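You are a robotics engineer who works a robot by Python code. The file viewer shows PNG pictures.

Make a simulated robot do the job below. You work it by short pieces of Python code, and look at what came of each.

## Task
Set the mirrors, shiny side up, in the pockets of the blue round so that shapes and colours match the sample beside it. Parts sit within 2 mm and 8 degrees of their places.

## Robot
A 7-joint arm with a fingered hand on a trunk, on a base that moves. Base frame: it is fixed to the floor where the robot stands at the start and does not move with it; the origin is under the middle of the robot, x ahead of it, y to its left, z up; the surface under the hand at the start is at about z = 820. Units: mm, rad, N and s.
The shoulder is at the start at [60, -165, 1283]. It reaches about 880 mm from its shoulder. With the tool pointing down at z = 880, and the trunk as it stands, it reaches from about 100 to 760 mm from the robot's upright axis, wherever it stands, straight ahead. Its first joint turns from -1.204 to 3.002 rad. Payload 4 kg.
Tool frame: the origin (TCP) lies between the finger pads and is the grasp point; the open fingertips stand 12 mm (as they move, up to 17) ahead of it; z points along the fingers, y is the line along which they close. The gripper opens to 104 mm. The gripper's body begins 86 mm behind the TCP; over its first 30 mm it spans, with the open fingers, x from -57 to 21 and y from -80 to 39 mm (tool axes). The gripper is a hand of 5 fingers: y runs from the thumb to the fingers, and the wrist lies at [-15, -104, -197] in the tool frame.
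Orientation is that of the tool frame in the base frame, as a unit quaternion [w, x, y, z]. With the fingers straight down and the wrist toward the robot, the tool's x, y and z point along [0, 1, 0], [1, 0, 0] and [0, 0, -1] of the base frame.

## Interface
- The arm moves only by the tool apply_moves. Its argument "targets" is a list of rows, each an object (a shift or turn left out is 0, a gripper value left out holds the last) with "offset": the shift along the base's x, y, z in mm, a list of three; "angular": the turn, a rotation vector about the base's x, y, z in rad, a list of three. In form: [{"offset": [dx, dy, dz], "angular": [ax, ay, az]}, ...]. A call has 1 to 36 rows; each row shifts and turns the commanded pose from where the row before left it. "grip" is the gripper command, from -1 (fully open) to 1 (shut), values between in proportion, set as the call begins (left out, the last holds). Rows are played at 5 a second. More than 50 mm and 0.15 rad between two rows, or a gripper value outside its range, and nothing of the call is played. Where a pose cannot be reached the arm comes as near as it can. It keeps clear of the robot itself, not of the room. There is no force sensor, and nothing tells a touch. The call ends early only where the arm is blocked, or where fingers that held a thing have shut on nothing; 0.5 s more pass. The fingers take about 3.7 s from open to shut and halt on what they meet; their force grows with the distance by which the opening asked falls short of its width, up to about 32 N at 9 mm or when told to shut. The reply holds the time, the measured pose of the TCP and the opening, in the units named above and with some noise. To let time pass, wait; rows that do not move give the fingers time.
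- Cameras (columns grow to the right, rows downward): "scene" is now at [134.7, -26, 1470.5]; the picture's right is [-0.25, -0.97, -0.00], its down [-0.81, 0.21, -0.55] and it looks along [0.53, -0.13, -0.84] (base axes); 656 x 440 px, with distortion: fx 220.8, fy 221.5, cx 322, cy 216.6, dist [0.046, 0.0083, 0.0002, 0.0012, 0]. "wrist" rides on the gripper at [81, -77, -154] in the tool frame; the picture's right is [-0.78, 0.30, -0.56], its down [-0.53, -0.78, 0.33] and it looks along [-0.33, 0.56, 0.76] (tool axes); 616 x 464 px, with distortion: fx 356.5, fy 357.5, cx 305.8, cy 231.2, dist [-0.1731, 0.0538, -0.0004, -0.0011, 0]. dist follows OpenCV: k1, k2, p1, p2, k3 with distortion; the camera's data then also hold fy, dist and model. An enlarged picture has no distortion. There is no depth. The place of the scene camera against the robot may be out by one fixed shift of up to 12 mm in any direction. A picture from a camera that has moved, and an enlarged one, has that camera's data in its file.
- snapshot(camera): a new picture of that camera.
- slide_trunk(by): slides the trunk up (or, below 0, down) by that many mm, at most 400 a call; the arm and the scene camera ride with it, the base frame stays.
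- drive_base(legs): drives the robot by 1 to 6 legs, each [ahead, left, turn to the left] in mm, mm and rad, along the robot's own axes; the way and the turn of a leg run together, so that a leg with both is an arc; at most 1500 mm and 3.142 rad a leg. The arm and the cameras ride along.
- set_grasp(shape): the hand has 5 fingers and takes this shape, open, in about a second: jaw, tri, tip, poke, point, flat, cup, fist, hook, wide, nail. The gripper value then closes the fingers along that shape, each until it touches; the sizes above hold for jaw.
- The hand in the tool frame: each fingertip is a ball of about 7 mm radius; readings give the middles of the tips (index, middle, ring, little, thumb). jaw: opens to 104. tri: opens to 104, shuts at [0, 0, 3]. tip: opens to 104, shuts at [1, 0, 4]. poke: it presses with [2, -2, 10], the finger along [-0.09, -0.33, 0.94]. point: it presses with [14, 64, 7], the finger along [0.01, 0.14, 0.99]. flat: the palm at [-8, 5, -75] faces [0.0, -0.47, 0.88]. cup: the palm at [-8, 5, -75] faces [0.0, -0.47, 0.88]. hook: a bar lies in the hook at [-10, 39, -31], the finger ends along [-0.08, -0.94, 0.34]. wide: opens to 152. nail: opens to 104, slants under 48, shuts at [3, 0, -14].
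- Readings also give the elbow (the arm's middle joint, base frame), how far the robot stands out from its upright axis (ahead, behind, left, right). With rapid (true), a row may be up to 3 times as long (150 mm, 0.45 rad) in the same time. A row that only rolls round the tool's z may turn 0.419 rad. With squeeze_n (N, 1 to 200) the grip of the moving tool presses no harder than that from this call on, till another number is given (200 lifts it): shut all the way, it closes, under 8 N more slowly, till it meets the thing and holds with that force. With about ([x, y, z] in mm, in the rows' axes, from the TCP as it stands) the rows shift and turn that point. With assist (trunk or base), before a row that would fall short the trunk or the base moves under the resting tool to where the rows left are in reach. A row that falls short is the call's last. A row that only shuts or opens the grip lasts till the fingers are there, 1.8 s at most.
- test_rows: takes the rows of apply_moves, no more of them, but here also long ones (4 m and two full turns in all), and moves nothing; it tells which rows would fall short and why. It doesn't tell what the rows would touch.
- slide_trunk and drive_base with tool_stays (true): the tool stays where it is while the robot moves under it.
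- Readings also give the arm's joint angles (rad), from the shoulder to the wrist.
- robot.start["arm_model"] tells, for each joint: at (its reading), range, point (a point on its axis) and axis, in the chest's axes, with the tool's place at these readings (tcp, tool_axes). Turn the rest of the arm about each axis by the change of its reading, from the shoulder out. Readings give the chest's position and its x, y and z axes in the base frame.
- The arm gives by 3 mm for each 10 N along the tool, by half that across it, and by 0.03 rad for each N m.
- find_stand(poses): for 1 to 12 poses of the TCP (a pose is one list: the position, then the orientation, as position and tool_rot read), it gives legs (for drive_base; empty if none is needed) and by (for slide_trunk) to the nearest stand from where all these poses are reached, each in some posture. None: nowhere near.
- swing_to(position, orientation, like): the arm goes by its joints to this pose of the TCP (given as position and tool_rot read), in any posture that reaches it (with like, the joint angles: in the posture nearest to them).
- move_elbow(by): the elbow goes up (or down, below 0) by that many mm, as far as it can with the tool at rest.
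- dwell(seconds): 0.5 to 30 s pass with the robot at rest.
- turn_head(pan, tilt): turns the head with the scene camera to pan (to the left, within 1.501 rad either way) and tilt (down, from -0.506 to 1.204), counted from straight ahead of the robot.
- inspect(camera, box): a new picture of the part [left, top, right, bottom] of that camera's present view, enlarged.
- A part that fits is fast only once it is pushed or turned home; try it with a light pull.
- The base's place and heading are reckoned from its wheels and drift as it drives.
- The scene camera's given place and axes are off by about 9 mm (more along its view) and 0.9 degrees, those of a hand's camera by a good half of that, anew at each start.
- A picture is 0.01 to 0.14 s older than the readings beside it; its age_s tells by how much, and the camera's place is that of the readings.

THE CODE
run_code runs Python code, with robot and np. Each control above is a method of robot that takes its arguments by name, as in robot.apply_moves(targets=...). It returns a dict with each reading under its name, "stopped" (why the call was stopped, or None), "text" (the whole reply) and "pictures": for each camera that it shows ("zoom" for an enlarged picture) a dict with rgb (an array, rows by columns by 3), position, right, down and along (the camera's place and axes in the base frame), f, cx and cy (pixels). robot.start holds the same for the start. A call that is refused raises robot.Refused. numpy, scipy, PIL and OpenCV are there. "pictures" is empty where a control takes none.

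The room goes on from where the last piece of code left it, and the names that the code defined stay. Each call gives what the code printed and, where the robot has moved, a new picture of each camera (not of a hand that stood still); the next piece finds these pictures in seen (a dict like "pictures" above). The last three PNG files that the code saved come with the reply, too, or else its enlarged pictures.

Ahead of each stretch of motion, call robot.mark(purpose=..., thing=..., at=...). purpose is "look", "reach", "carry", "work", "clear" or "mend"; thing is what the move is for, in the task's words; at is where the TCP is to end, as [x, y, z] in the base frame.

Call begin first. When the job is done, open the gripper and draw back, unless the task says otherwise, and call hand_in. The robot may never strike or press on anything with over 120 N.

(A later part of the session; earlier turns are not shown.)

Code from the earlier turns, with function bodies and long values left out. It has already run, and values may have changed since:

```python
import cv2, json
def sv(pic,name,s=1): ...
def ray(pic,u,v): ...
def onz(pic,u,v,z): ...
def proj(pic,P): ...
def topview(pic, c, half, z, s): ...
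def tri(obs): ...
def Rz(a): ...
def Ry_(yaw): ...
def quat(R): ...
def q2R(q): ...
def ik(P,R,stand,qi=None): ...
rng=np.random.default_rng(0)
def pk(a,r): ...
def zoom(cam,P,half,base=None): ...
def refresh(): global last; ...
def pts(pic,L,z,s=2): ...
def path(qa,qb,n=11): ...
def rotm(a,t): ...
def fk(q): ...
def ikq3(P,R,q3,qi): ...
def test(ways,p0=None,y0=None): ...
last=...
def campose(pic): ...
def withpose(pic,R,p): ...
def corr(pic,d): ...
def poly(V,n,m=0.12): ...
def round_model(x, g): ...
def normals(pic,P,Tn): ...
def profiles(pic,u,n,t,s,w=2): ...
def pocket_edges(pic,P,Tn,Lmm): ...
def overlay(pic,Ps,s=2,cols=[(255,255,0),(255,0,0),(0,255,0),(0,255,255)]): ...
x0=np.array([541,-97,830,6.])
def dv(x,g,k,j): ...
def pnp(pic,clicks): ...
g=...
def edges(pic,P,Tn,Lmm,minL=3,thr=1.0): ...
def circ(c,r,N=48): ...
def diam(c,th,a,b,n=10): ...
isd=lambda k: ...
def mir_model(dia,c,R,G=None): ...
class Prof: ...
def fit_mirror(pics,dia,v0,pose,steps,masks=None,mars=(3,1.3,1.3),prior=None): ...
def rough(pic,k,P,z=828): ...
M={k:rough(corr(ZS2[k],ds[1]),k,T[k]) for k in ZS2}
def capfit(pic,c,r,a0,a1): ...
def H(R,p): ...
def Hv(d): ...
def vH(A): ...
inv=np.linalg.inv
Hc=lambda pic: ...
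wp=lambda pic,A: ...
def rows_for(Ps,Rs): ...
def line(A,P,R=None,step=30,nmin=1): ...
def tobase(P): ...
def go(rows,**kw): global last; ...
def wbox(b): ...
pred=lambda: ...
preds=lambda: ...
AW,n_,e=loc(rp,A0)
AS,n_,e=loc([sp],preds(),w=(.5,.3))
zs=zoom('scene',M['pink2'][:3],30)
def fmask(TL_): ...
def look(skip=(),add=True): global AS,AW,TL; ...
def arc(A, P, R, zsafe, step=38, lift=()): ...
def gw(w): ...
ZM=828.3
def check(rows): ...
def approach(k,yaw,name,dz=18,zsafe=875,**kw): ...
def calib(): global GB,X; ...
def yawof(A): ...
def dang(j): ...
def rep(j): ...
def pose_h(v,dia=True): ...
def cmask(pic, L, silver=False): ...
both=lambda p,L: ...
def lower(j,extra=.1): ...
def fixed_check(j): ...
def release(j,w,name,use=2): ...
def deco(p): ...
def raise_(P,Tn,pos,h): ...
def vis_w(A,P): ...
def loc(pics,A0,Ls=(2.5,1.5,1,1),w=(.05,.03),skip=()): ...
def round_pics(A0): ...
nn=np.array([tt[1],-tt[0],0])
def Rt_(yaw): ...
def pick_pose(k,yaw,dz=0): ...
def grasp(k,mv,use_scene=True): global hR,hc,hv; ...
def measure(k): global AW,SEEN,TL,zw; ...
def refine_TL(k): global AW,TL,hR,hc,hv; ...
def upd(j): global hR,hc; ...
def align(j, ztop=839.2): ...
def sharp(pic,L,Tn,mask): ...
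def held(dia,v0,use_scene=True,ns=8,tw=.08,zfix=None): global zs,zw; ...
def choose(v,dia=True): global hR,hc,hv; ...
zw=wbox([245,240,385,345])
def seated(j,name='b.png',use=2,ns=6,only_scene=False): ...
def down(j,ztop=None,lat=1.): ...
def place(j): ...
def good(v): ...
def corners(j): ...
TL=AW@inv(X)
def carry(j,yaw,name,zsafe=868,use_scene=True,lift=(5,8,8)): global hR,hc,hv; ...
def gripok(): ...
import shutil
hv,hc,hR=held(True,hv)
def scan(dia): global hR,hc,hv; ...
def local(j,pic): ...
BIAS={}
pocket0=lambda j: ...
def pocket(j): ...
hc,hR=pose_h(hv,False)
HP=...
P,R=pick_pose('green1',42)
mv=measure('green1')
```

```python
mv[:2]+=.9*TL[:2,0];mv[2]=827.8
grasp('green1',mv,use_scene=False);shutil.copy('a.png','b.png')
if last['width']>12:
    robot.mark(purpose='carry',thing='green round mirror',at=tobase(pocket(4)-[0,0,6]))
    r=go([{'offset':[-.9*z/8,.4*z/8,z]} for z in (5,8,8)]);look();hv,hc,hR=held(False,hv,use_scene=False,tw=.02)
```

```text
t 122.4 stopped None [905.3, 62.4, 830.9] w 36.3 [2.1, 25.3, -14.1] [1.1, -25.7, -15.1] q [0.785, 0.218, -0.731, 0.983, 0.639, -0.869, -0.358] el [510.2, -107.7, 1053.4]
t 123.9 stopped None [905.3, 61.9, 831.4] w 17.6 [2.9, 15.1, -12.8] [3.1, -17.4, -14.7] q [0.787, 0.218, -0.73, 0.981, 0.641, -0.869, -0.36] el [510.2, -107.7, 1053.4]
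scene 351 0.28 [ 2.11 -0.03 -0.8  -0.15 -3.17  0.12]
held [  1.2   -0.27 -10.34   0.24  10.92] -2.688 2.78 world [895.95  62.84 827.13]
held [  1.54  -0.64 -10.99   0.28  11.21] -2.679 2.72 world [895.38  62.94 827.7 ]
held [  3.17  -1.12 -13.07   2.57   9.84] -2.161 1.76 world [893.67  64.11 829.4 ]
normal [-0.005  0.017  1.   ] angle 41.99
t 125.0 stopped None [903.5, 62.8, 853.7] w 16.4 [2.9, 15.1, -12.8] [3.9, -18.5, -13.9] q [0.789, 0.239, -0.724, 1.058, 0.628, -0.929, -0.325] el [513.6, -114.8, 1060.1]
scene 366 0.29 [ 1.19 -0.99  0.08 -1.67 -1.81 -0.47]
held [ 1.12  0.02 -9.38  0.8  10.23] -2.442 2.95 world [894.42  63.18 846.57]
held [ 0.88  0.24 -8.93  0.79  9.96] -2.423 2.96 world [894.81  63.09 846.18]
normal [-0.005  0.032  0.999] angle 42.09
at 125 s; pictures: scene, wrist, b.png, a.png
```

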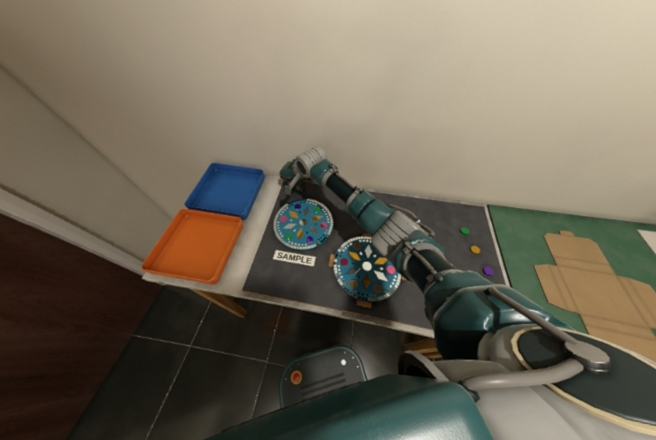

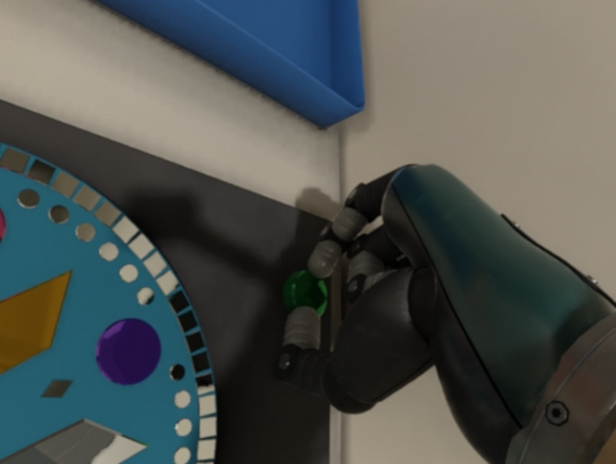

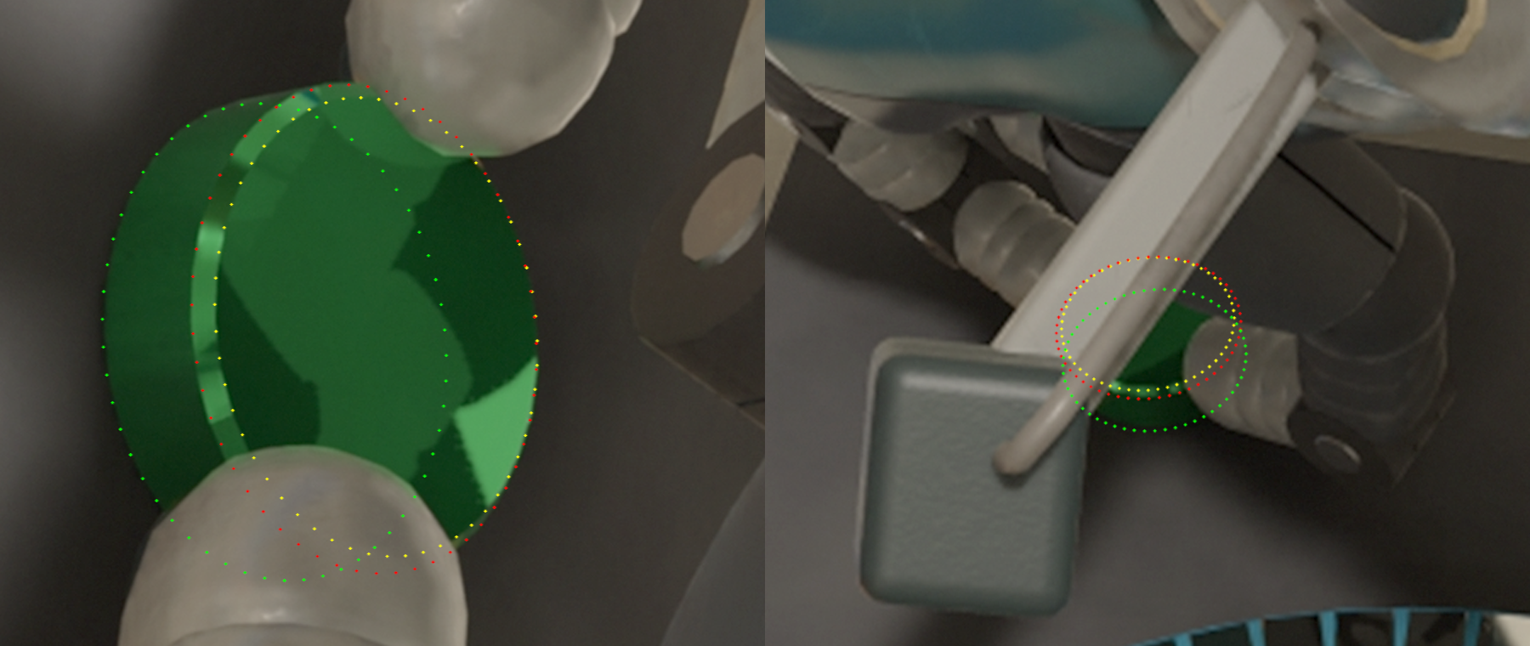

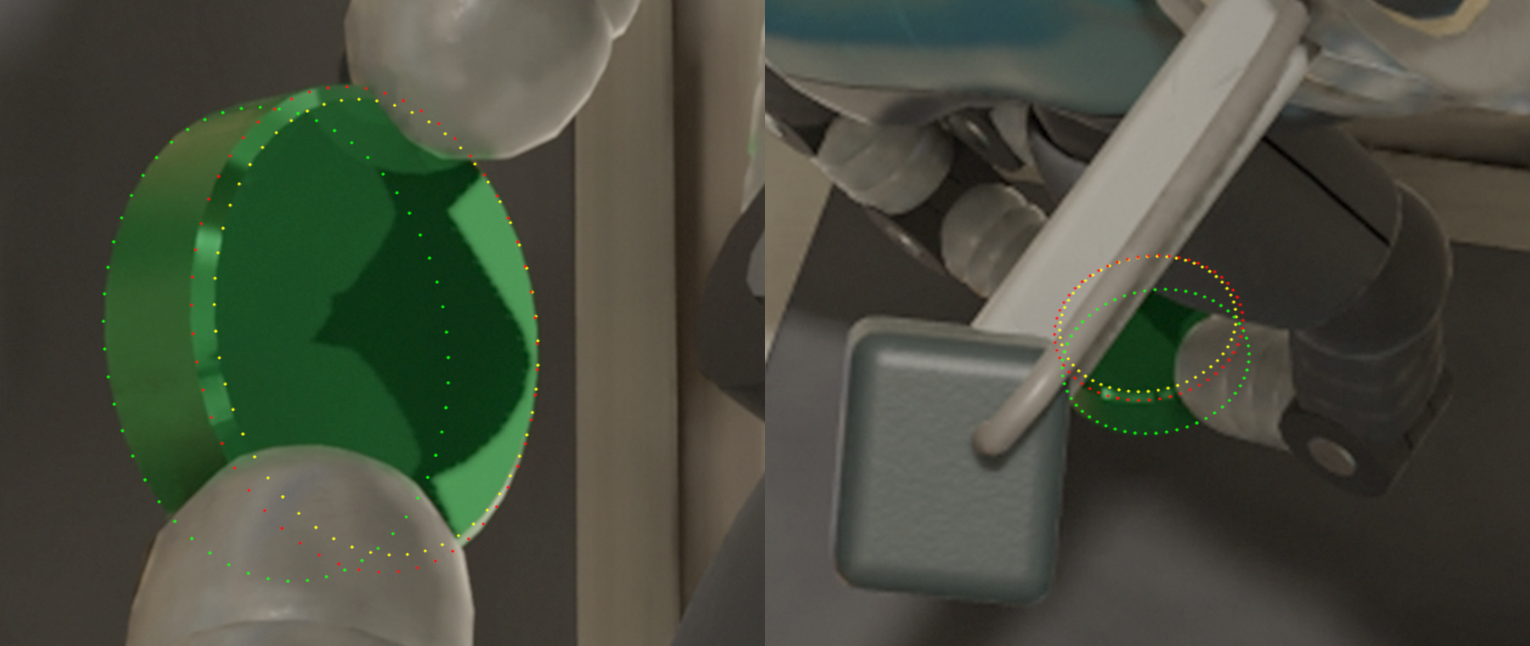

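```python
def setdepth(z):
    global hc,hR
    d=hv[:3]-X[:3,3];hv[:3]+=d*(z-hv[2])/d[2];hc,hR=pose_h(hv,len(hv)==6)
def stereo(j):
    # both cameras tied to the pocket's own edges; the disc's centre from each picture alone, then the two rays crossed
    global hv,hc,hR
    pw,ps=wp(zw,AW),wp(zs,AS);a=local(j,pw);b=local(j,ps);z=hc[2]
    o=[fit_mirror([ps],False,hc[:2]+rng.normal(size=2)*.5,lambda v:(np.r_[v,z],hR),[.5,.5],masks=both,mars=(1.3,1.3)) for i in range(6)];o.sort(key=lambda x:x[1]);print([(v.round(2),float(round(c,2))) for v,c in o[::2]])
    us=proj(ps,np.r_[o[0][0],z]);v,c=fit_mirror([pw],False,hc[:2],lambda v:(np.r_[v,z],hR),[.2,.2],masks=fmask(TL),mars=(1.3,));uw=proj(pw,np.r_[v,z])
    ps2=wp(zs,H(np.eye(3),np.r_[a-b,0])@AS);P,e=tri([(pw,uw),(ps2,us)]);BIAS[j]=a
    print('stereo',P.round(2),e,'angle %.0f'%np.degrees(np.arccos(ray(pw,*uw)@ray(ps,*us))),'before',hc.round(2))
    hv[:3]=(inv(TL)@np.r_[P,1])[:3];hc,hR=pose_h(hv,False);print(hv.round(2));rep(j)
    L=list(mir_model(False,hc,hR)[0]);ims=[]
    for p,s in((pw,2),(ps2,4)):
        u=proj(p,hc)*s;ims.append(cv2.getRectSubPix(overlay(p,L,s),(800,760),(float(u[0]),float(u[1]))))
    sv((np.hstack(ims)/255.)**.7*255,'a.png',.85)
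setdepth(-11.0);TILT=np.array([.5,11.])
carry(10,36,'green round mirror',zsafe=866,lift=());stereo(10)
```

```text
t 128.5 stopped None [588.2, -149.9, 848.5] w 16.4 [2.9, 15.1, -12.8] [3.9, -18.5, -13.9] q [-0.358, 1.154, -0.253, 2.138, 0.59, -0.672, 0.134] el [235.8, -358.2, 1143.3]
wrist 299 0.45 [ 0.31  0.4  -0.44 -1.55  2.69 -0.52]
scene 354 0.22 [ 0.61  0.47 -0.52  0.31 -1.11 -0.85]
held [  2.09  -0.94 -10.96   0.49  11.37] -2.077 2.6 world [ 582.38 -154.76  842.75]
normal [ 0.007 -0.002  1.   ] angle 35.79
to pocket [ -0.24   1.13 -12.75] turn 0.00
local shift [ 0.09 -0.15] 6 pocket pts [-0.12 -0.12 -0.17 -0.17 -0.12 -0.12]
local shift [-0.11 -0.11] 4 pocket pts [-0.09 -0.09 -0.09  0.06]
[(array([ 582.37, -154.75]), -2.68), (array([ 582.37, -154.74]), -2.67), (array([ 582.36, -154.75]), -2.67)]
stereo [ 582.67 -154.87  842.49] [np.float64(0.02), np.float64(0.02)] angle 22 before [ 582.38 -154.76  842.75]
[  1.89  -0.77 -10.65   0.49  11.37]
to pocket [ -0.44   1.09 -12.49] turn 0.00
at 128 s; pictures: scene, wrist, a.png
```

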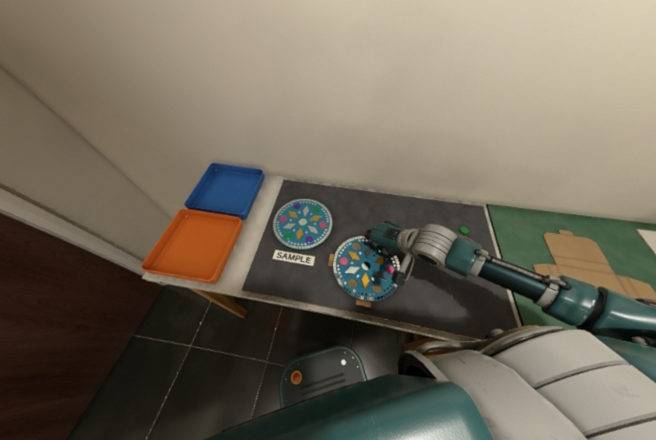

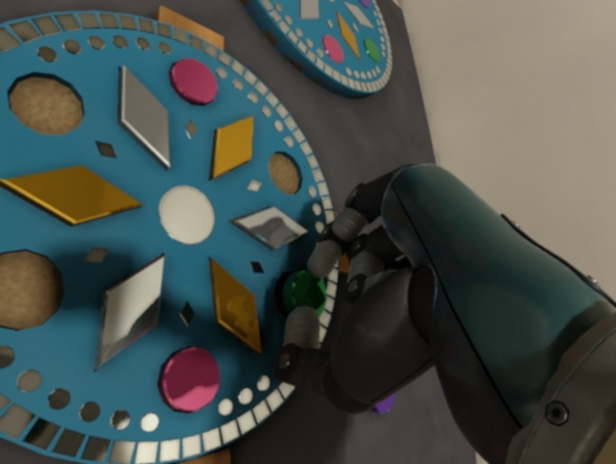

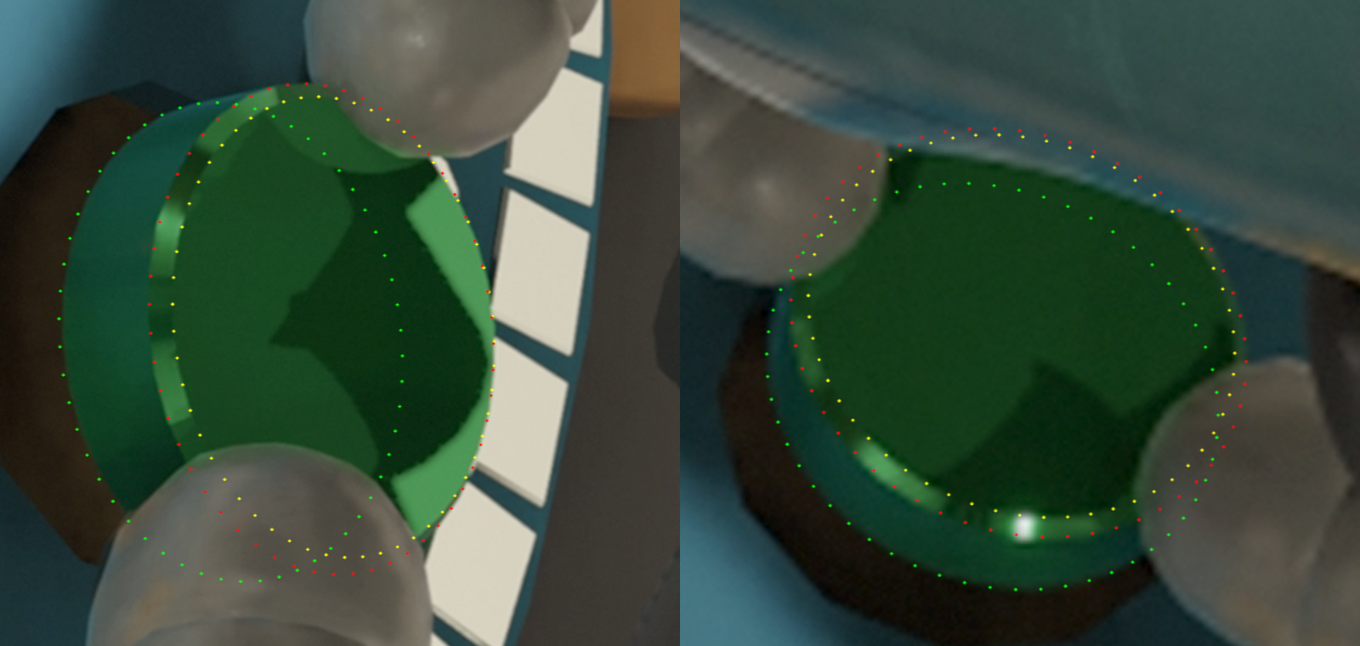

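```python
def place(j,ztop=None):
    align(j)
    if upd(j)<1.5:
        down(j,ztop);m=upd(j)
    else: m=9
    fixed_check(j);return m
m=place(10,835.7)
```

```text
align: level 0.0 deg, move [-0.39  1.07 -3.29]
t 129.4 stopped None [587.8, -148.7, 844.9] w 16.4 [2.9, 15.1, -12.8] [3.9, -18.5, -13.9] q [-0.351, 1.14, -0.264, 2.133, 0.581, -0.675, 0.129] el [234.9, -357.1, 1136.8]
wrist 289 0.44 [-1.48  1.22 -0.21 -2.79  1.32 -1.62]
scene 345 0.22 [ 0.65  0.65 -0.52  0.55 -1.12 -0.92]
off [0.27 0.67] turn 0.00 worst 0.72 top z 839.02
move [-0.28 -0.67 -3.32]
t 130.2 stopped None [587.7, -149.4, 840.7] w 16.4 [2.9, 15.1, -12.8] [3.9, -18.5, -13.9] q [-0.353, 1.136, -0.267, 2.126, 0.578, -0.668, 0.126] el [230.8, -356.0, 1138.5]
wrist 291 0.46 [-0.72  0.2  -0.14 -2.57  2.33 -0.76]
scene 345 0.22 [ 0.8   0.63 -0.58  0.5  -1.39 -0.83]
off [-0.39  0.08] turn 0.00 worst 0.39 top z 836.02
underside off by [-0.38  0.07  0.02] top z 836.02 angle 35.83
at 130 s; pictures: scene, wrist, a.png
```

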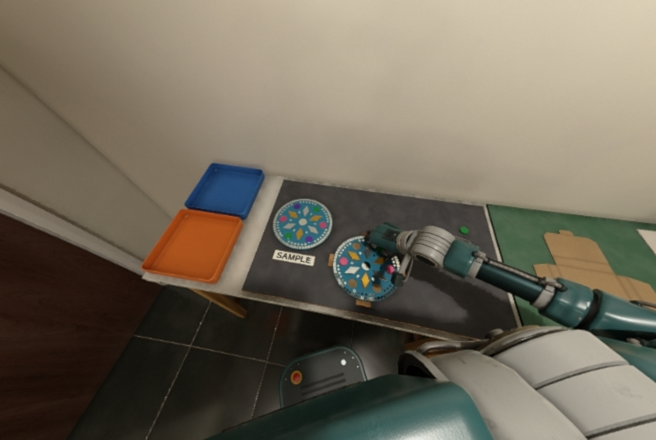

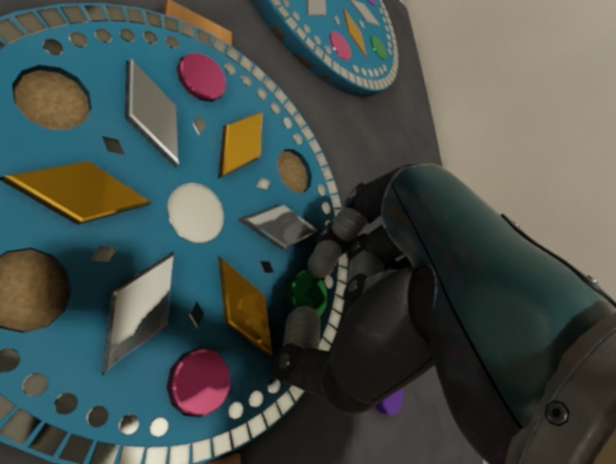

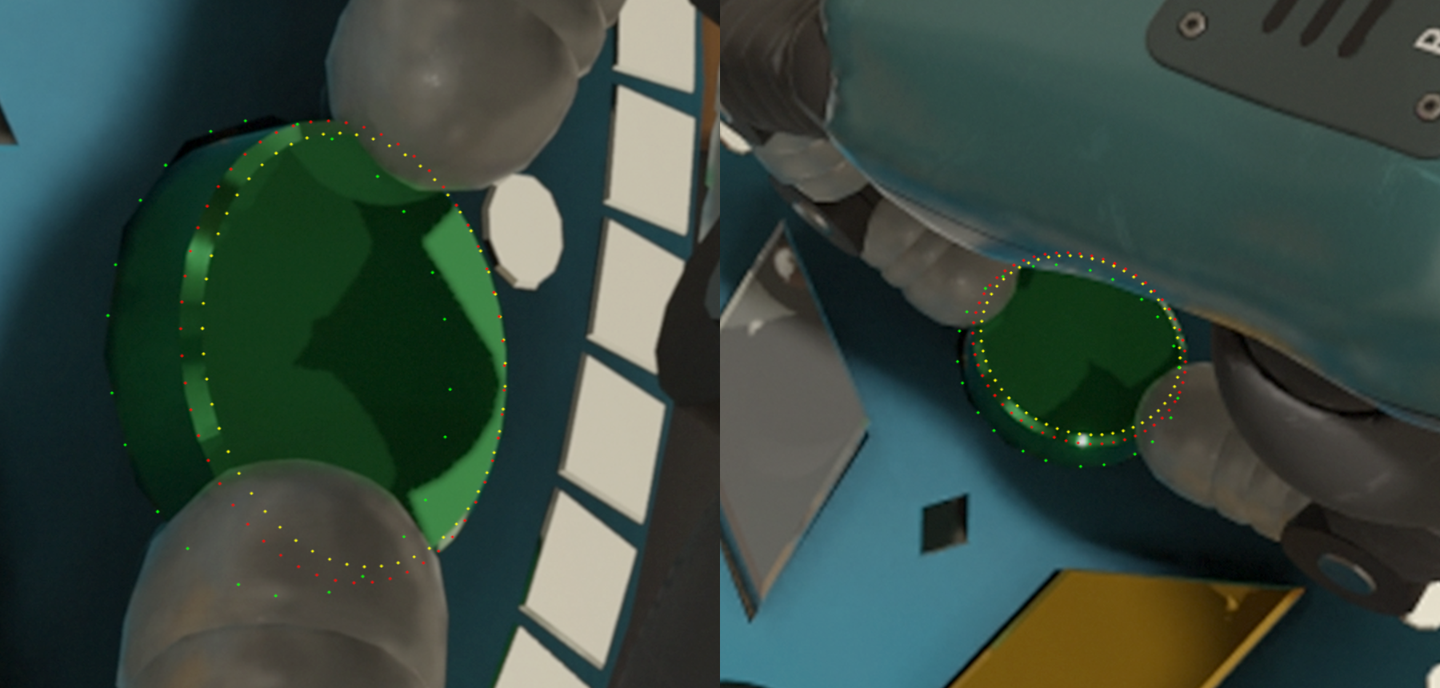

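```python
v=release(10,31,'green round mirror')
if good(v):
    TILT=np.zeros(2);r=approach('purp1',78,'purple round mirror',zsafe=865,grip=gw(36));mv=measure('purp1')
```

```text
t 131.7 stopped None [587.7, -149.3, 840.8] w 31.5 [2.1, 22.9, -14.0] [2.7, -22.8, -14.7] q [-0.353, 1.136, -0.267, 2.126, 0.578, -0.668, 0.126] el [230.8, -356.0, 1138.5]
wrist 286 0.47 [-0.65  0.19 -0.12 -2.4   2.42 -0.76]
scene 337 0.22 [ 0.56  0.49 -0.54  0.45 -0.97 -0.96]
seated 10 [ -0.73  -0.26 834.17  -0.03   0.34   0.     4.6 ] -2.249
t 134.3 stopped None [631.4, -241.2, 847.6] w 35.3 [2.1, 24.9, -13.6] [0.6, -25.1, -14.9] q [0.195, 1.143, -0.463, 1.473, 1.833, -1.157, -1.477] el [312.2, -354.9, 1138.9]
wrist 254 0.41 [-1.56  0.66 -0.51  0.44 -1.96 -1.19]
scene 447 0.18 [ 1.78  0.42 -0.68  0.4  -2.67 -0.03]
purp1 was [ 626.6  -246.84  828.2    -0.  ] now [ 626.79 -246.79  828.21    5.95] -3.06 pinch [ 627.25 -246.79  845.5 ] yaw 77.84
at 134 s; pictures: scene, wrist, b.png, c.png
```

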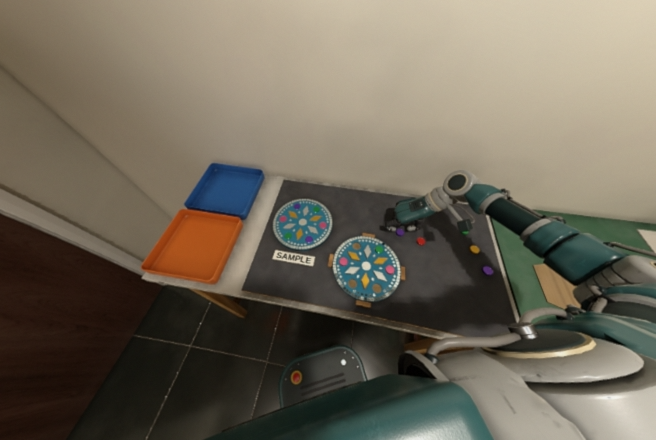

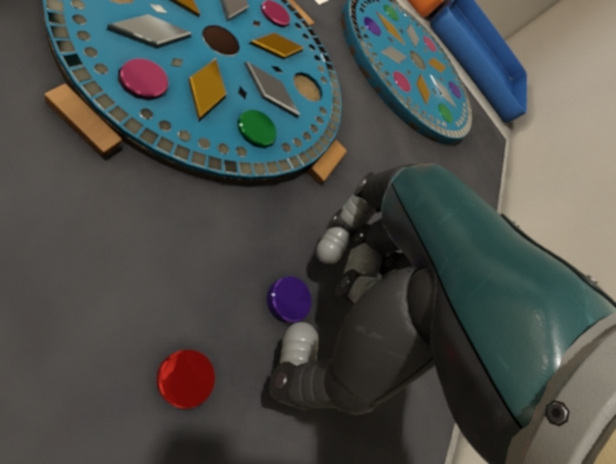

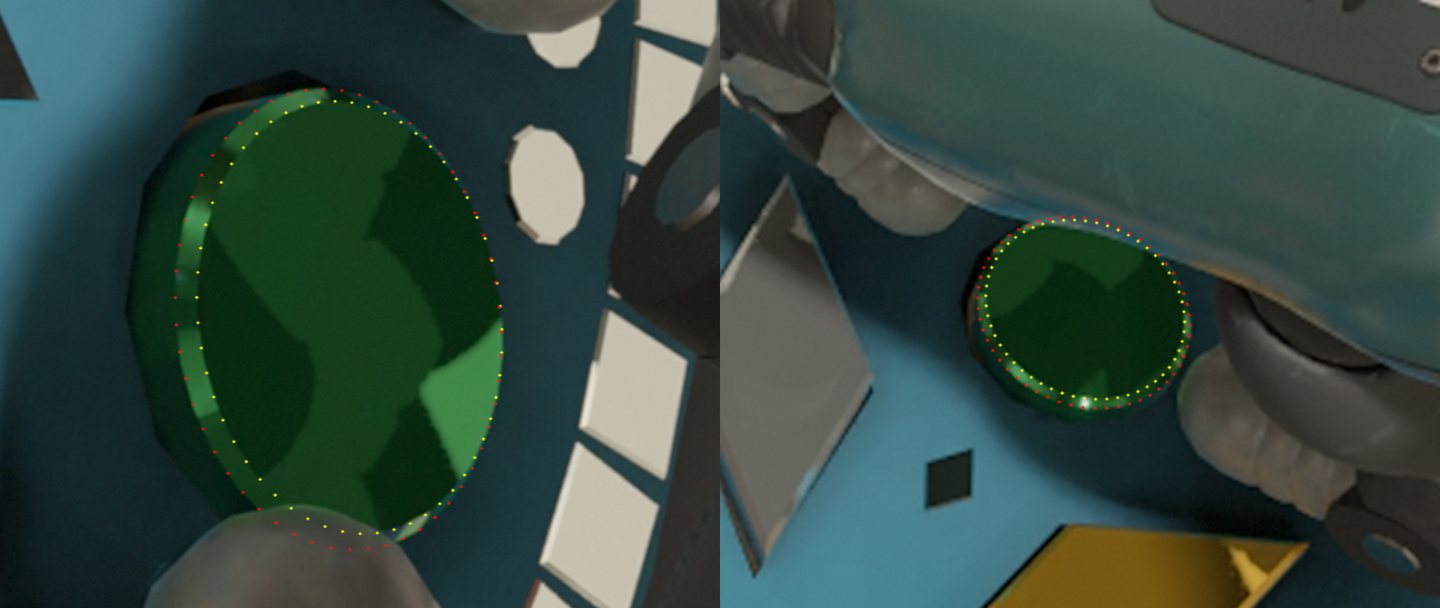

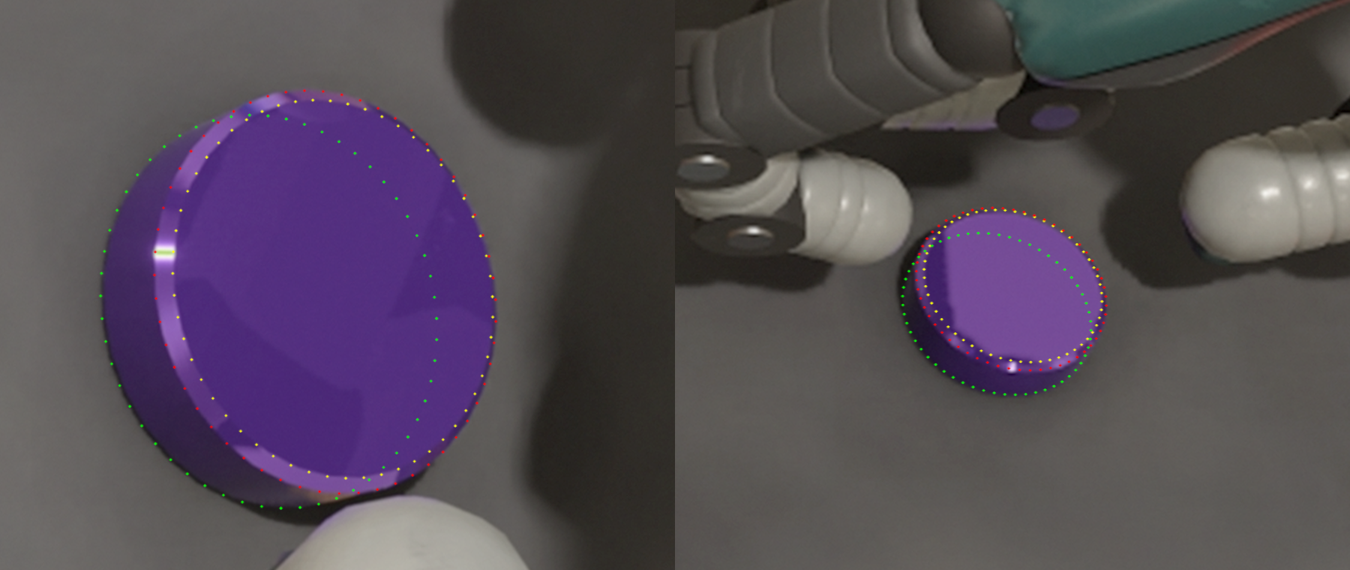

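```python
grasp('purp1',mv);shutil.copy('a.png','b.png')
if gripok():
    carry(0,96,'purple round mirror',zsafe=858);stereo(0)
```

```text
t 135.4 stopped None [630.4, -241.3, 831.1] w 35.3 [2.1, 24.9, -13.6] [0.6, -25.1, -14.9] q [0.194, 1.114, -0.473, 1.438, 1.815, -1.147, -1.501] el [313.4, -348.4, 1128.1]
t 136.9 stopped None [630.6, -241.1, 830.9] w 17.9 [3.0, 16.7, -12.9] [3.8, -19.0, -14.9] q [0.195, 1.11, -0.473, 1.436, 1.813, -1.147, -1.501] el [311.4, -350.8, 1129.1]
wrist 236 0.39 [-0.89  1.07  0.63 -1.24 -1.34 -0.52]
scene 447 0.17 [ 1.84  0.3  -0.7   0.24 -2.7   0.15]
held [  3.27  -0.91 -12.43   0.42  -0.13] -2.926 3.25 world [ 626.34 -247.06  827.86]
normal [-0.007  0.007  1.   ] angle 77.68
t 139.4 stopped None [618.3, -83.1, 848.0] w 17.4 [3.0, 16.7, -12.9] [2.6, -17.6, -15.0] q [0.349, 0.934, -0.639, 1.714, 1.571, -1.262, -1.299] el [350.0, -315.6, 1087.8]
wrist 276 0.5 [-1.53  0.65 -1.44  2.61 -1.84 -2.7 ]
scene 348 0.24 [ 0.95 -0.02 -0.53 -0.27 -1.65 -0.6 ]
held [  3.2   -0.49 -12.09   0.16  -0.21] -1.888 3.3 world [611.14 -88.88 844.75]
held [  3.97  -0.59 -13.17   0.45  -1.81] -1.84 2.59 world [610.39 -89.06 845.84]
held [  3.6   -0.87 -12.23  -1.    -2.23] -1.872 2.14 world [610.79 -89.3  844.9 ]
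normal [0.    0.006 1.   ] angle 96.04
to pocket [ -0.52  -0.8  -14.75] turn 0.00
local shift [0.33 0.29] 9 pocket pts [-0.08 -0.26 -0.29 -0.38 -0.38 -0.4  -0.38 -0.31 -0.35]
local shift [-0.15  0.  ] 11 pocket pts [-0.03 -0.12  0.12  0.12  0.17  0.07  0.17  0.12  0.07  0.07]
[(array([610.7 , -89.34]), -2.4), (array([610.7 , -89.35]), -2.4), (array([610.7 , -89.34]), -2.4)]
stereo [611.07 -88.99 844.97] [np.float64(0.01), np.float64(0.01)] angle 42 before [611.14 -88.88 844.75]
[  3.29  -0.6  -12.3    0.16  -0.21]
to pocket [ -0.12  -0.4  -14.97] turn 0.00
at 139 s; pictures: scene, wrist, b.png, a.png
```

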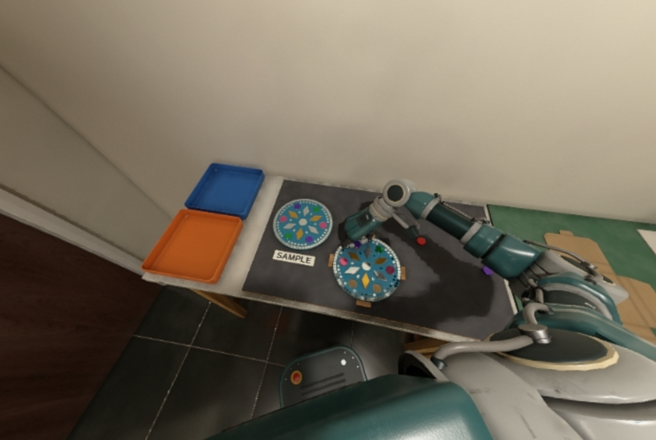

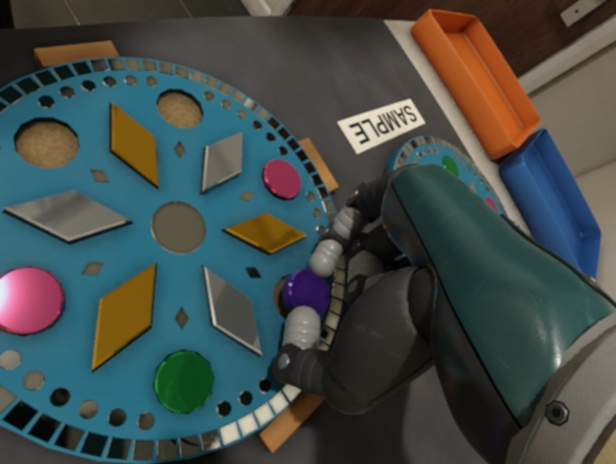

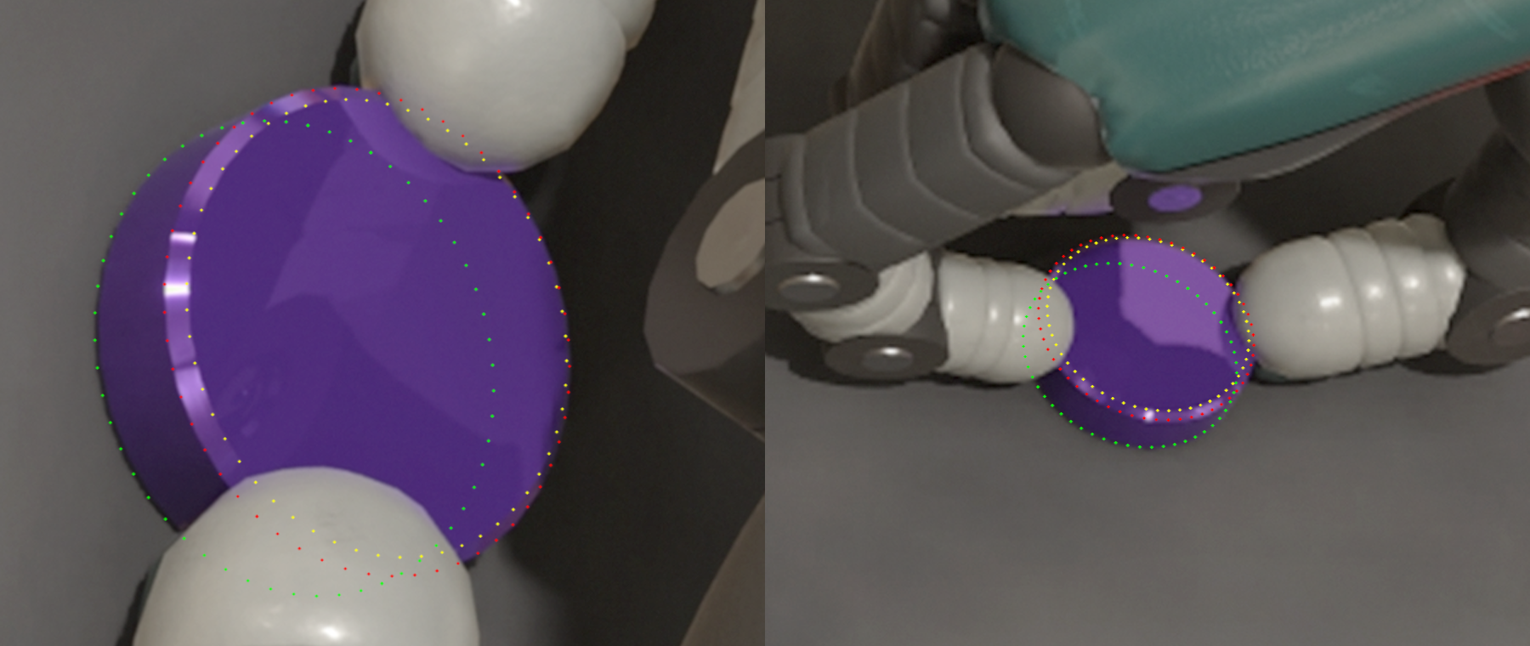

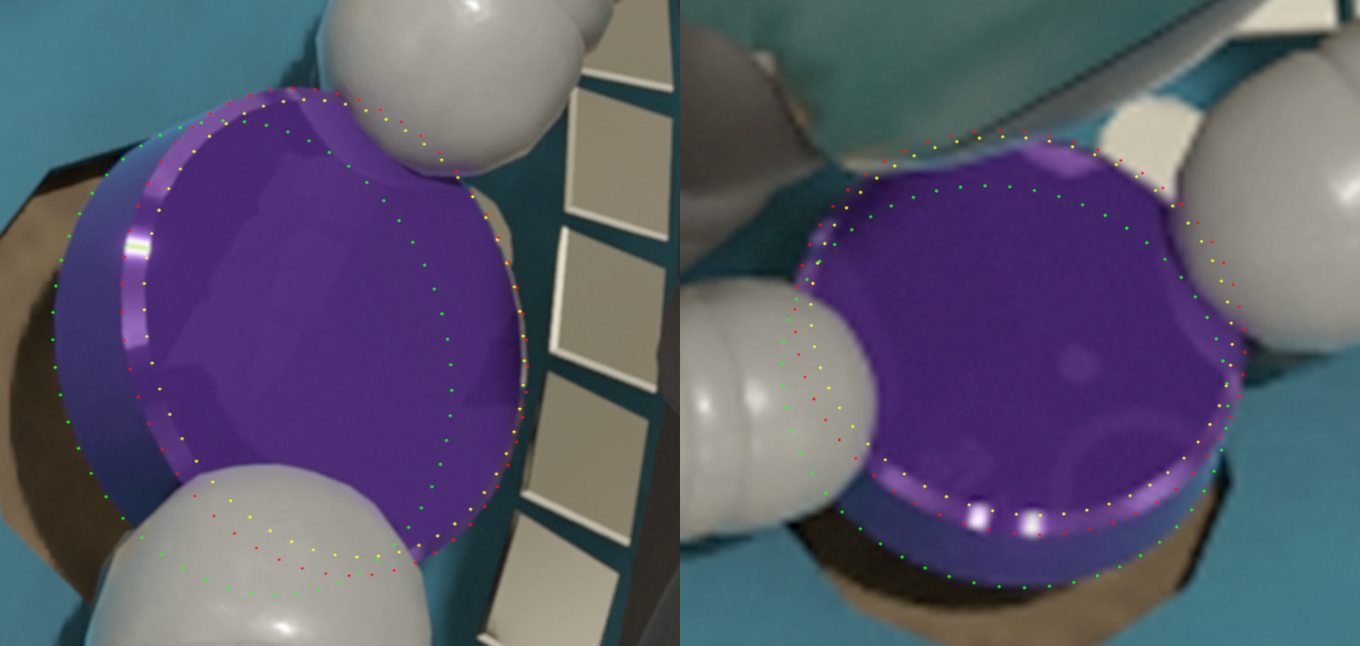

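```python
m=place(0)
```

```text
align: level 0.0 deg, move [-0.12 -0.36 -5.77]
t 140.1 stopped None [616.8, -82.0, 841.5] w 17.4 [3.0, 16.7, -12.9] [2.6, -17.6, -15.0] q [0.344, 0.929, -0.642, 1.702, 1.567, -1.255, -1.309] el [351.8, -314.2, 1087.4]
wrist 264 0.5 [-1.58  1.35 -0.14  2.55 -1.33 -0.69]
scene 346 0.25 [ 0.97 -0.13 -0.33 -0.54 -1.58 -0.68]
off [-0.26  0.21] turn 0.00 worst 0.33 top z 838.78
move [ 0.26 -0.21 -2.45]
t 141.2 stopped None [617.5, -81.7, 840.0] w 17.4 [3.0, 16.7, -12.9] [2.6, -17.6, -15.0] q [0.342, 0.923, -0.644, 1.693, 1.566, -1.251, -1.318] el [352.8, -314.5, 1084.5]
wrist 260 0.5 [-2.41  0.56 -0.6   1.68 -0.91 -1.46]
scene 340 0.25 [ 0.8  -0.04 -0.31 -0.48 -1.37 -0.66]
off [-0.09  0.05] turn 0.00 worst 0.10 top z 835.75
underside off by [-0.09  0.06 -0.25] top z 835.75 angle 95.94
at 141 s; pictures: scene, wrist, a.png
```

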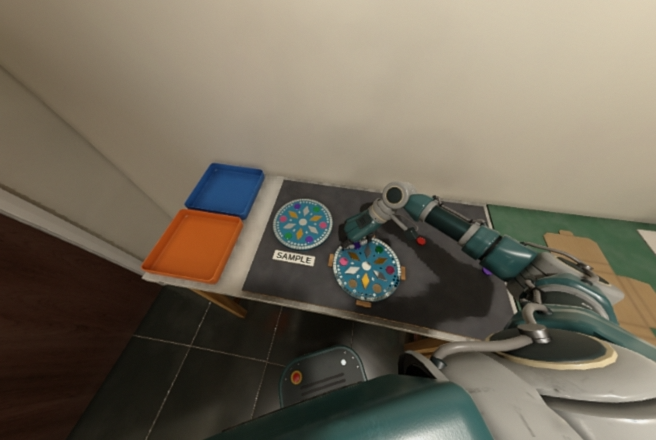

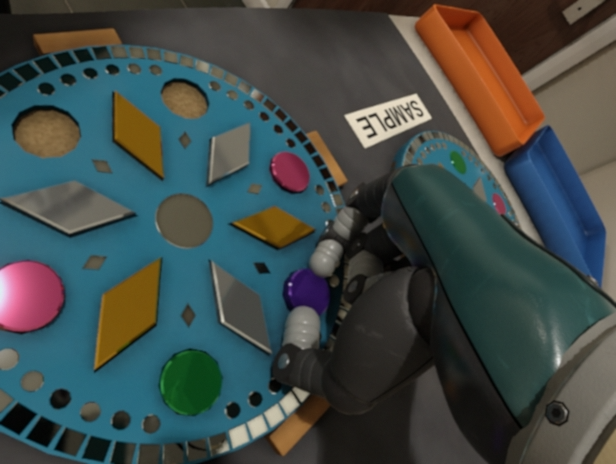

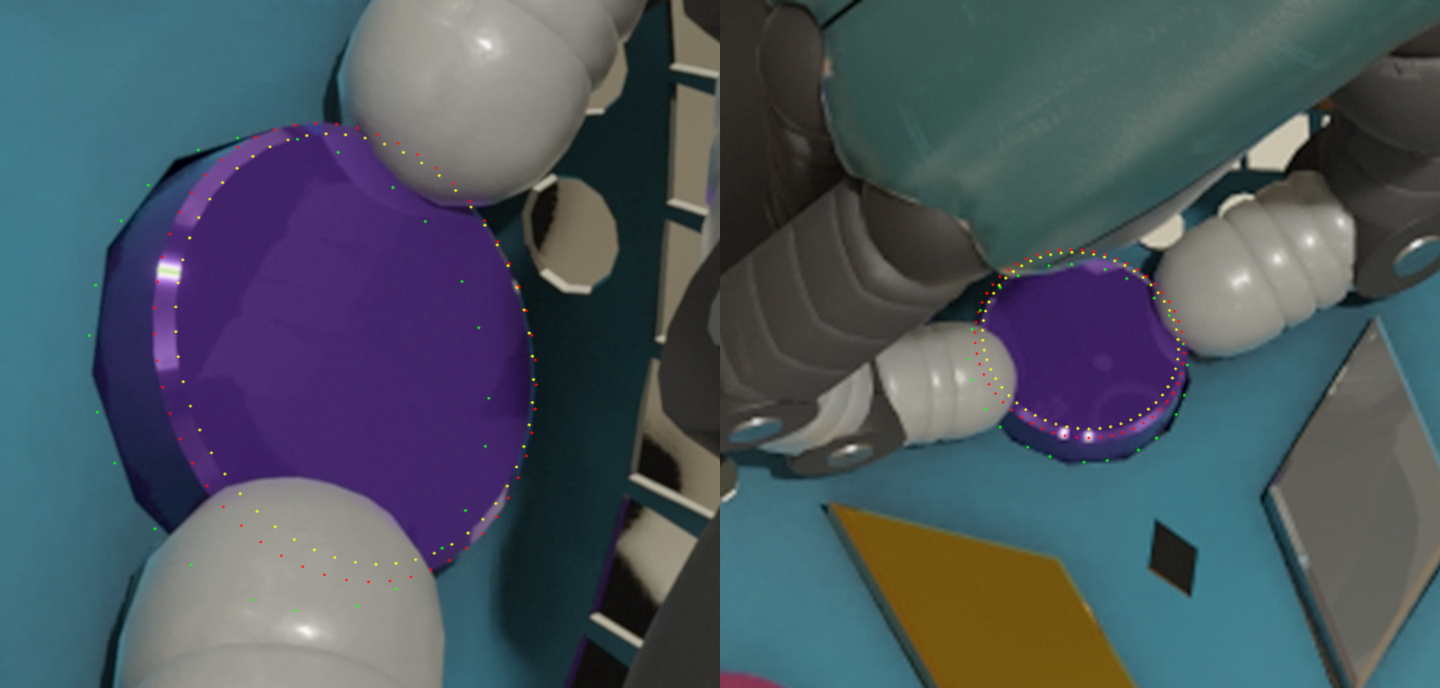

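```python
v=release(0,31,'purple round mirror')
if good(v):
    TILT=np.zeros(2);r=approach('green2',45,'green round mirror',zsafe=870,grip=gw(36));mv=measure('green2')
```

```text
t 142.7 stopped None [617.5, -81.7, 839.7] w 33.4 [2.3, 23.4, -13.5] [2.4, -23.1, -14.0] q [0.342, 0.923, -0.644, 1.693, 1.564, -1.251, -1.318] el [351.8, -315.5, 1084.6]
wrist 256 0.5 [-2.41  0.56 -0.56  1.63 -0.48 -1.62]
scene 341 0.27 [ 0.66 -0.25 -0.36 -0.67 -1.09 -0.91]
seated 0 [  0.02  -0.08 833.77  -0.47  -0.89   0.     5.1 ] -2.016
t 147.2 stopped None [584.9, -446.7, 847.9] w 35.5 [2.0, 24.8, -13.4] [1.9, -25.1, -15.0] q [-0.14, 1.325, -0.248, 1.08, 2.258, -1.011, -1.607] el [272.5, -378.9, 1191.3]
scene 424 0.18 [ 1.48  0.18 -0.63  0.03 -2.18 -0.15]
green2 was [ 585.29 -451.93  828.2     0.  ] now [ 584.58 -451.7   828.72    4.65] -3.23 pinch [ 583.56 -452.02  847.01] yaw 45.14
at 147 s; pictures: scene, wrist, b.png, c.png
```

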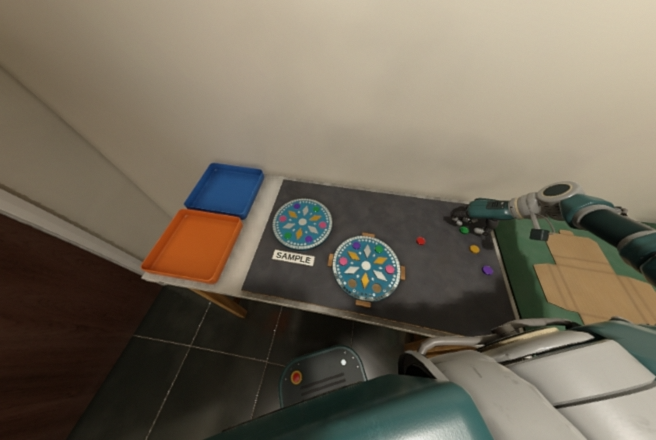

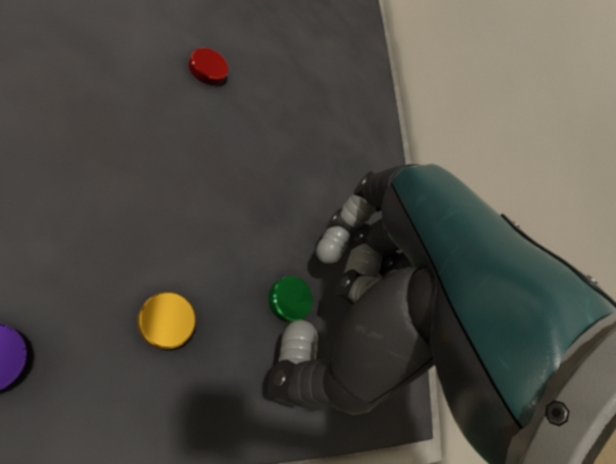

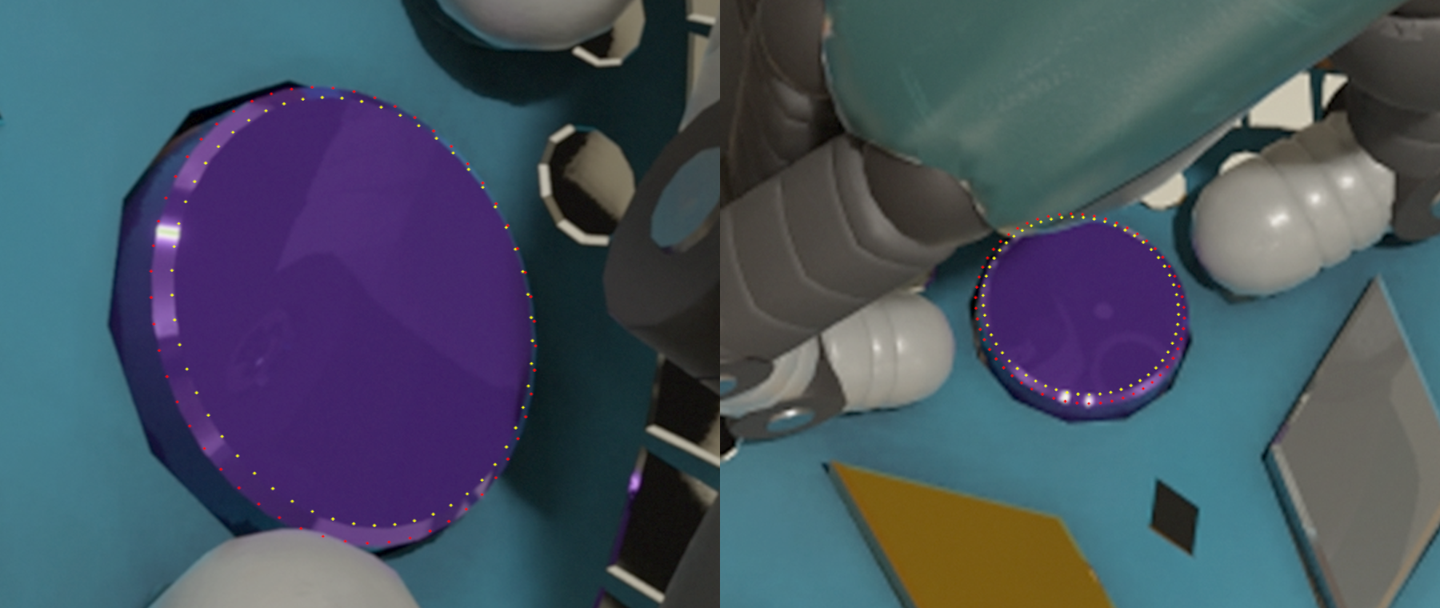

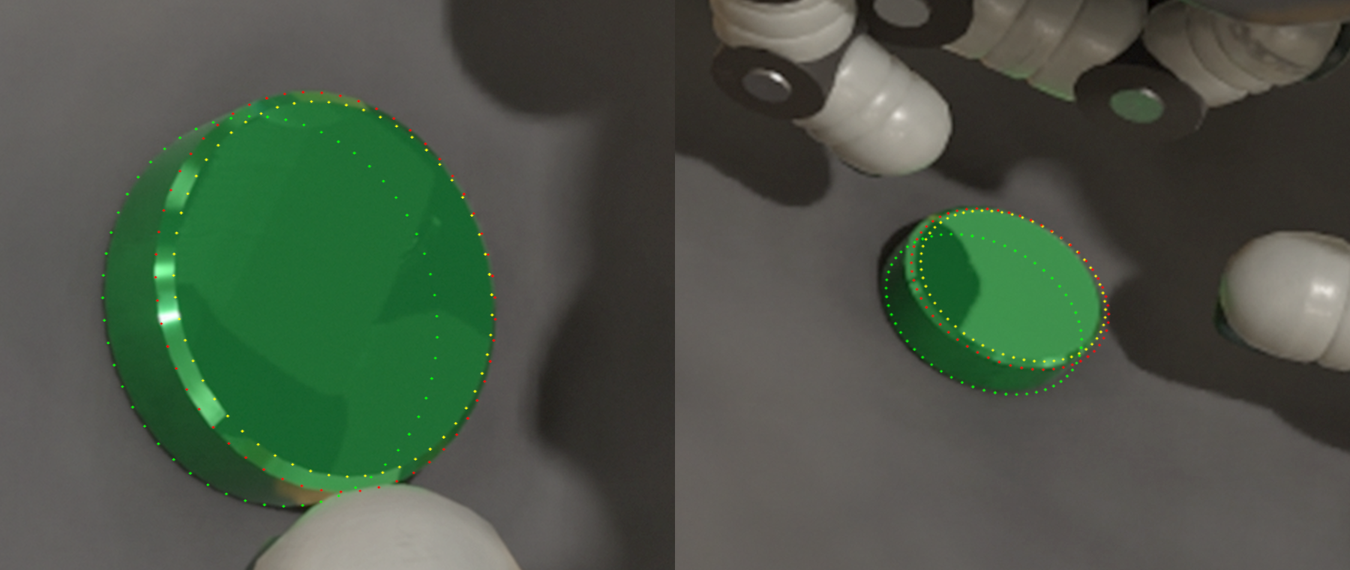

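```python
mv[2]=828.4
grasp('green2',mv,use_scene=False);shutil.copy('a.png','b.png')
if gripok():
    TL[:3,3]+=(np.r_[M['green2'][:2],ZM]-hc)*[.6,.6,.6]
    carry(4,38,'green round mirror',zsafe=868);stereo(4)
```

```text
t 148.1 stopped None [586.4, -446.3, 830.0] w 35.5 [2.0, 24.8, -13.4] [1.9, -25.1, -15.0] q [-0.072, 1.267, -0.278, 1.026, 2.203, -1.028, -1.621] el [277.2, -370.7, 1171.9]
t 149.8 stopped None [586.1, -445.3, 831.4] w 17.8 [2.7, 16.7, -13.0] [3.5, -18.7, -15.6] q [-0.072, 1.269, -0.278, 1.028, 2.204, -1.028, -1.621] el [276.8, -372.8, 1172.9]
scene 425 0.19 [ 1.55  0.11 -0.66  0.01 -2.29 -0.08]
held [  3.65  -0.71 -12.25  -0.19  -0.19] -3.003 3.18 world [ 584.   -452.09  827.14]
normal [-0.003  0.002  1.   ] angle 45.06
t 155.1 stopped None [506.2, -33.0, 846.8] w 16.9 [2.8, 15.4, -14.2] [2.4, -18.0, -14.2] q [-0.499, 0.766, -0.187, 2.332, 0.564, -0.934, -0.045] el [164.1, -281.6, 1057.9]
wrist 101 0.55 [ 0.42  0.55 -0.19  1.2   0.64  1.15]
scene 243 0.26 [ 1.37  0.11 -0.34 -0.1  -2.04  0.14]
held [ 3.99 -0.44 -7.83  0.03 -1.58] -1.867 3.47 world [499.45 -38.58 838.31]
held [ 4.93 -1.55 -9.77 -0.52 -0.19] -1.9 3.37 world [498.   -38.53 840.26]
held [ 3.88 -0.39 -7.64 -0.72 -1.38] -1.813 3.48 world [499.56 -38.63 838.13]
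held [ 4.82 -1.37 -9.33 -0.64 -1.24] -1.935 3.16 world [498.21 -38.5  839.82]
held [  4.41  -1.15 -12.09  -1.61  -7.32] -1.766 1.34 world [498.63 -38.7  842.57]
normal [-0.018  0.016  1.   ] angle 38.09
to pocket [ 0.4  -1.79 -8.31] turn 0.00
local shift [ 0.05 -0.11] 13 pocket pts []
local shift [-0.36  0.12] 40 pocket pts []
[(array([498.53, -38.63]), -1.54), (array([499.34, -37.71]), -1.43), (array([499.41, -37.75]), -1.37)]
stereo [498.56 -38.51 839.66] [np.float64(0.08), np.float64(0.08)] angle 22 before [499.45 -38.58 838.31]
[ 4.6  -1.09 -9.17  0.03 -1.58]
to pocket [ 1.34 -1.97 -9.66] turn 0.00
at 155 s; pictures: scene, wrist, b.png, a.png
```

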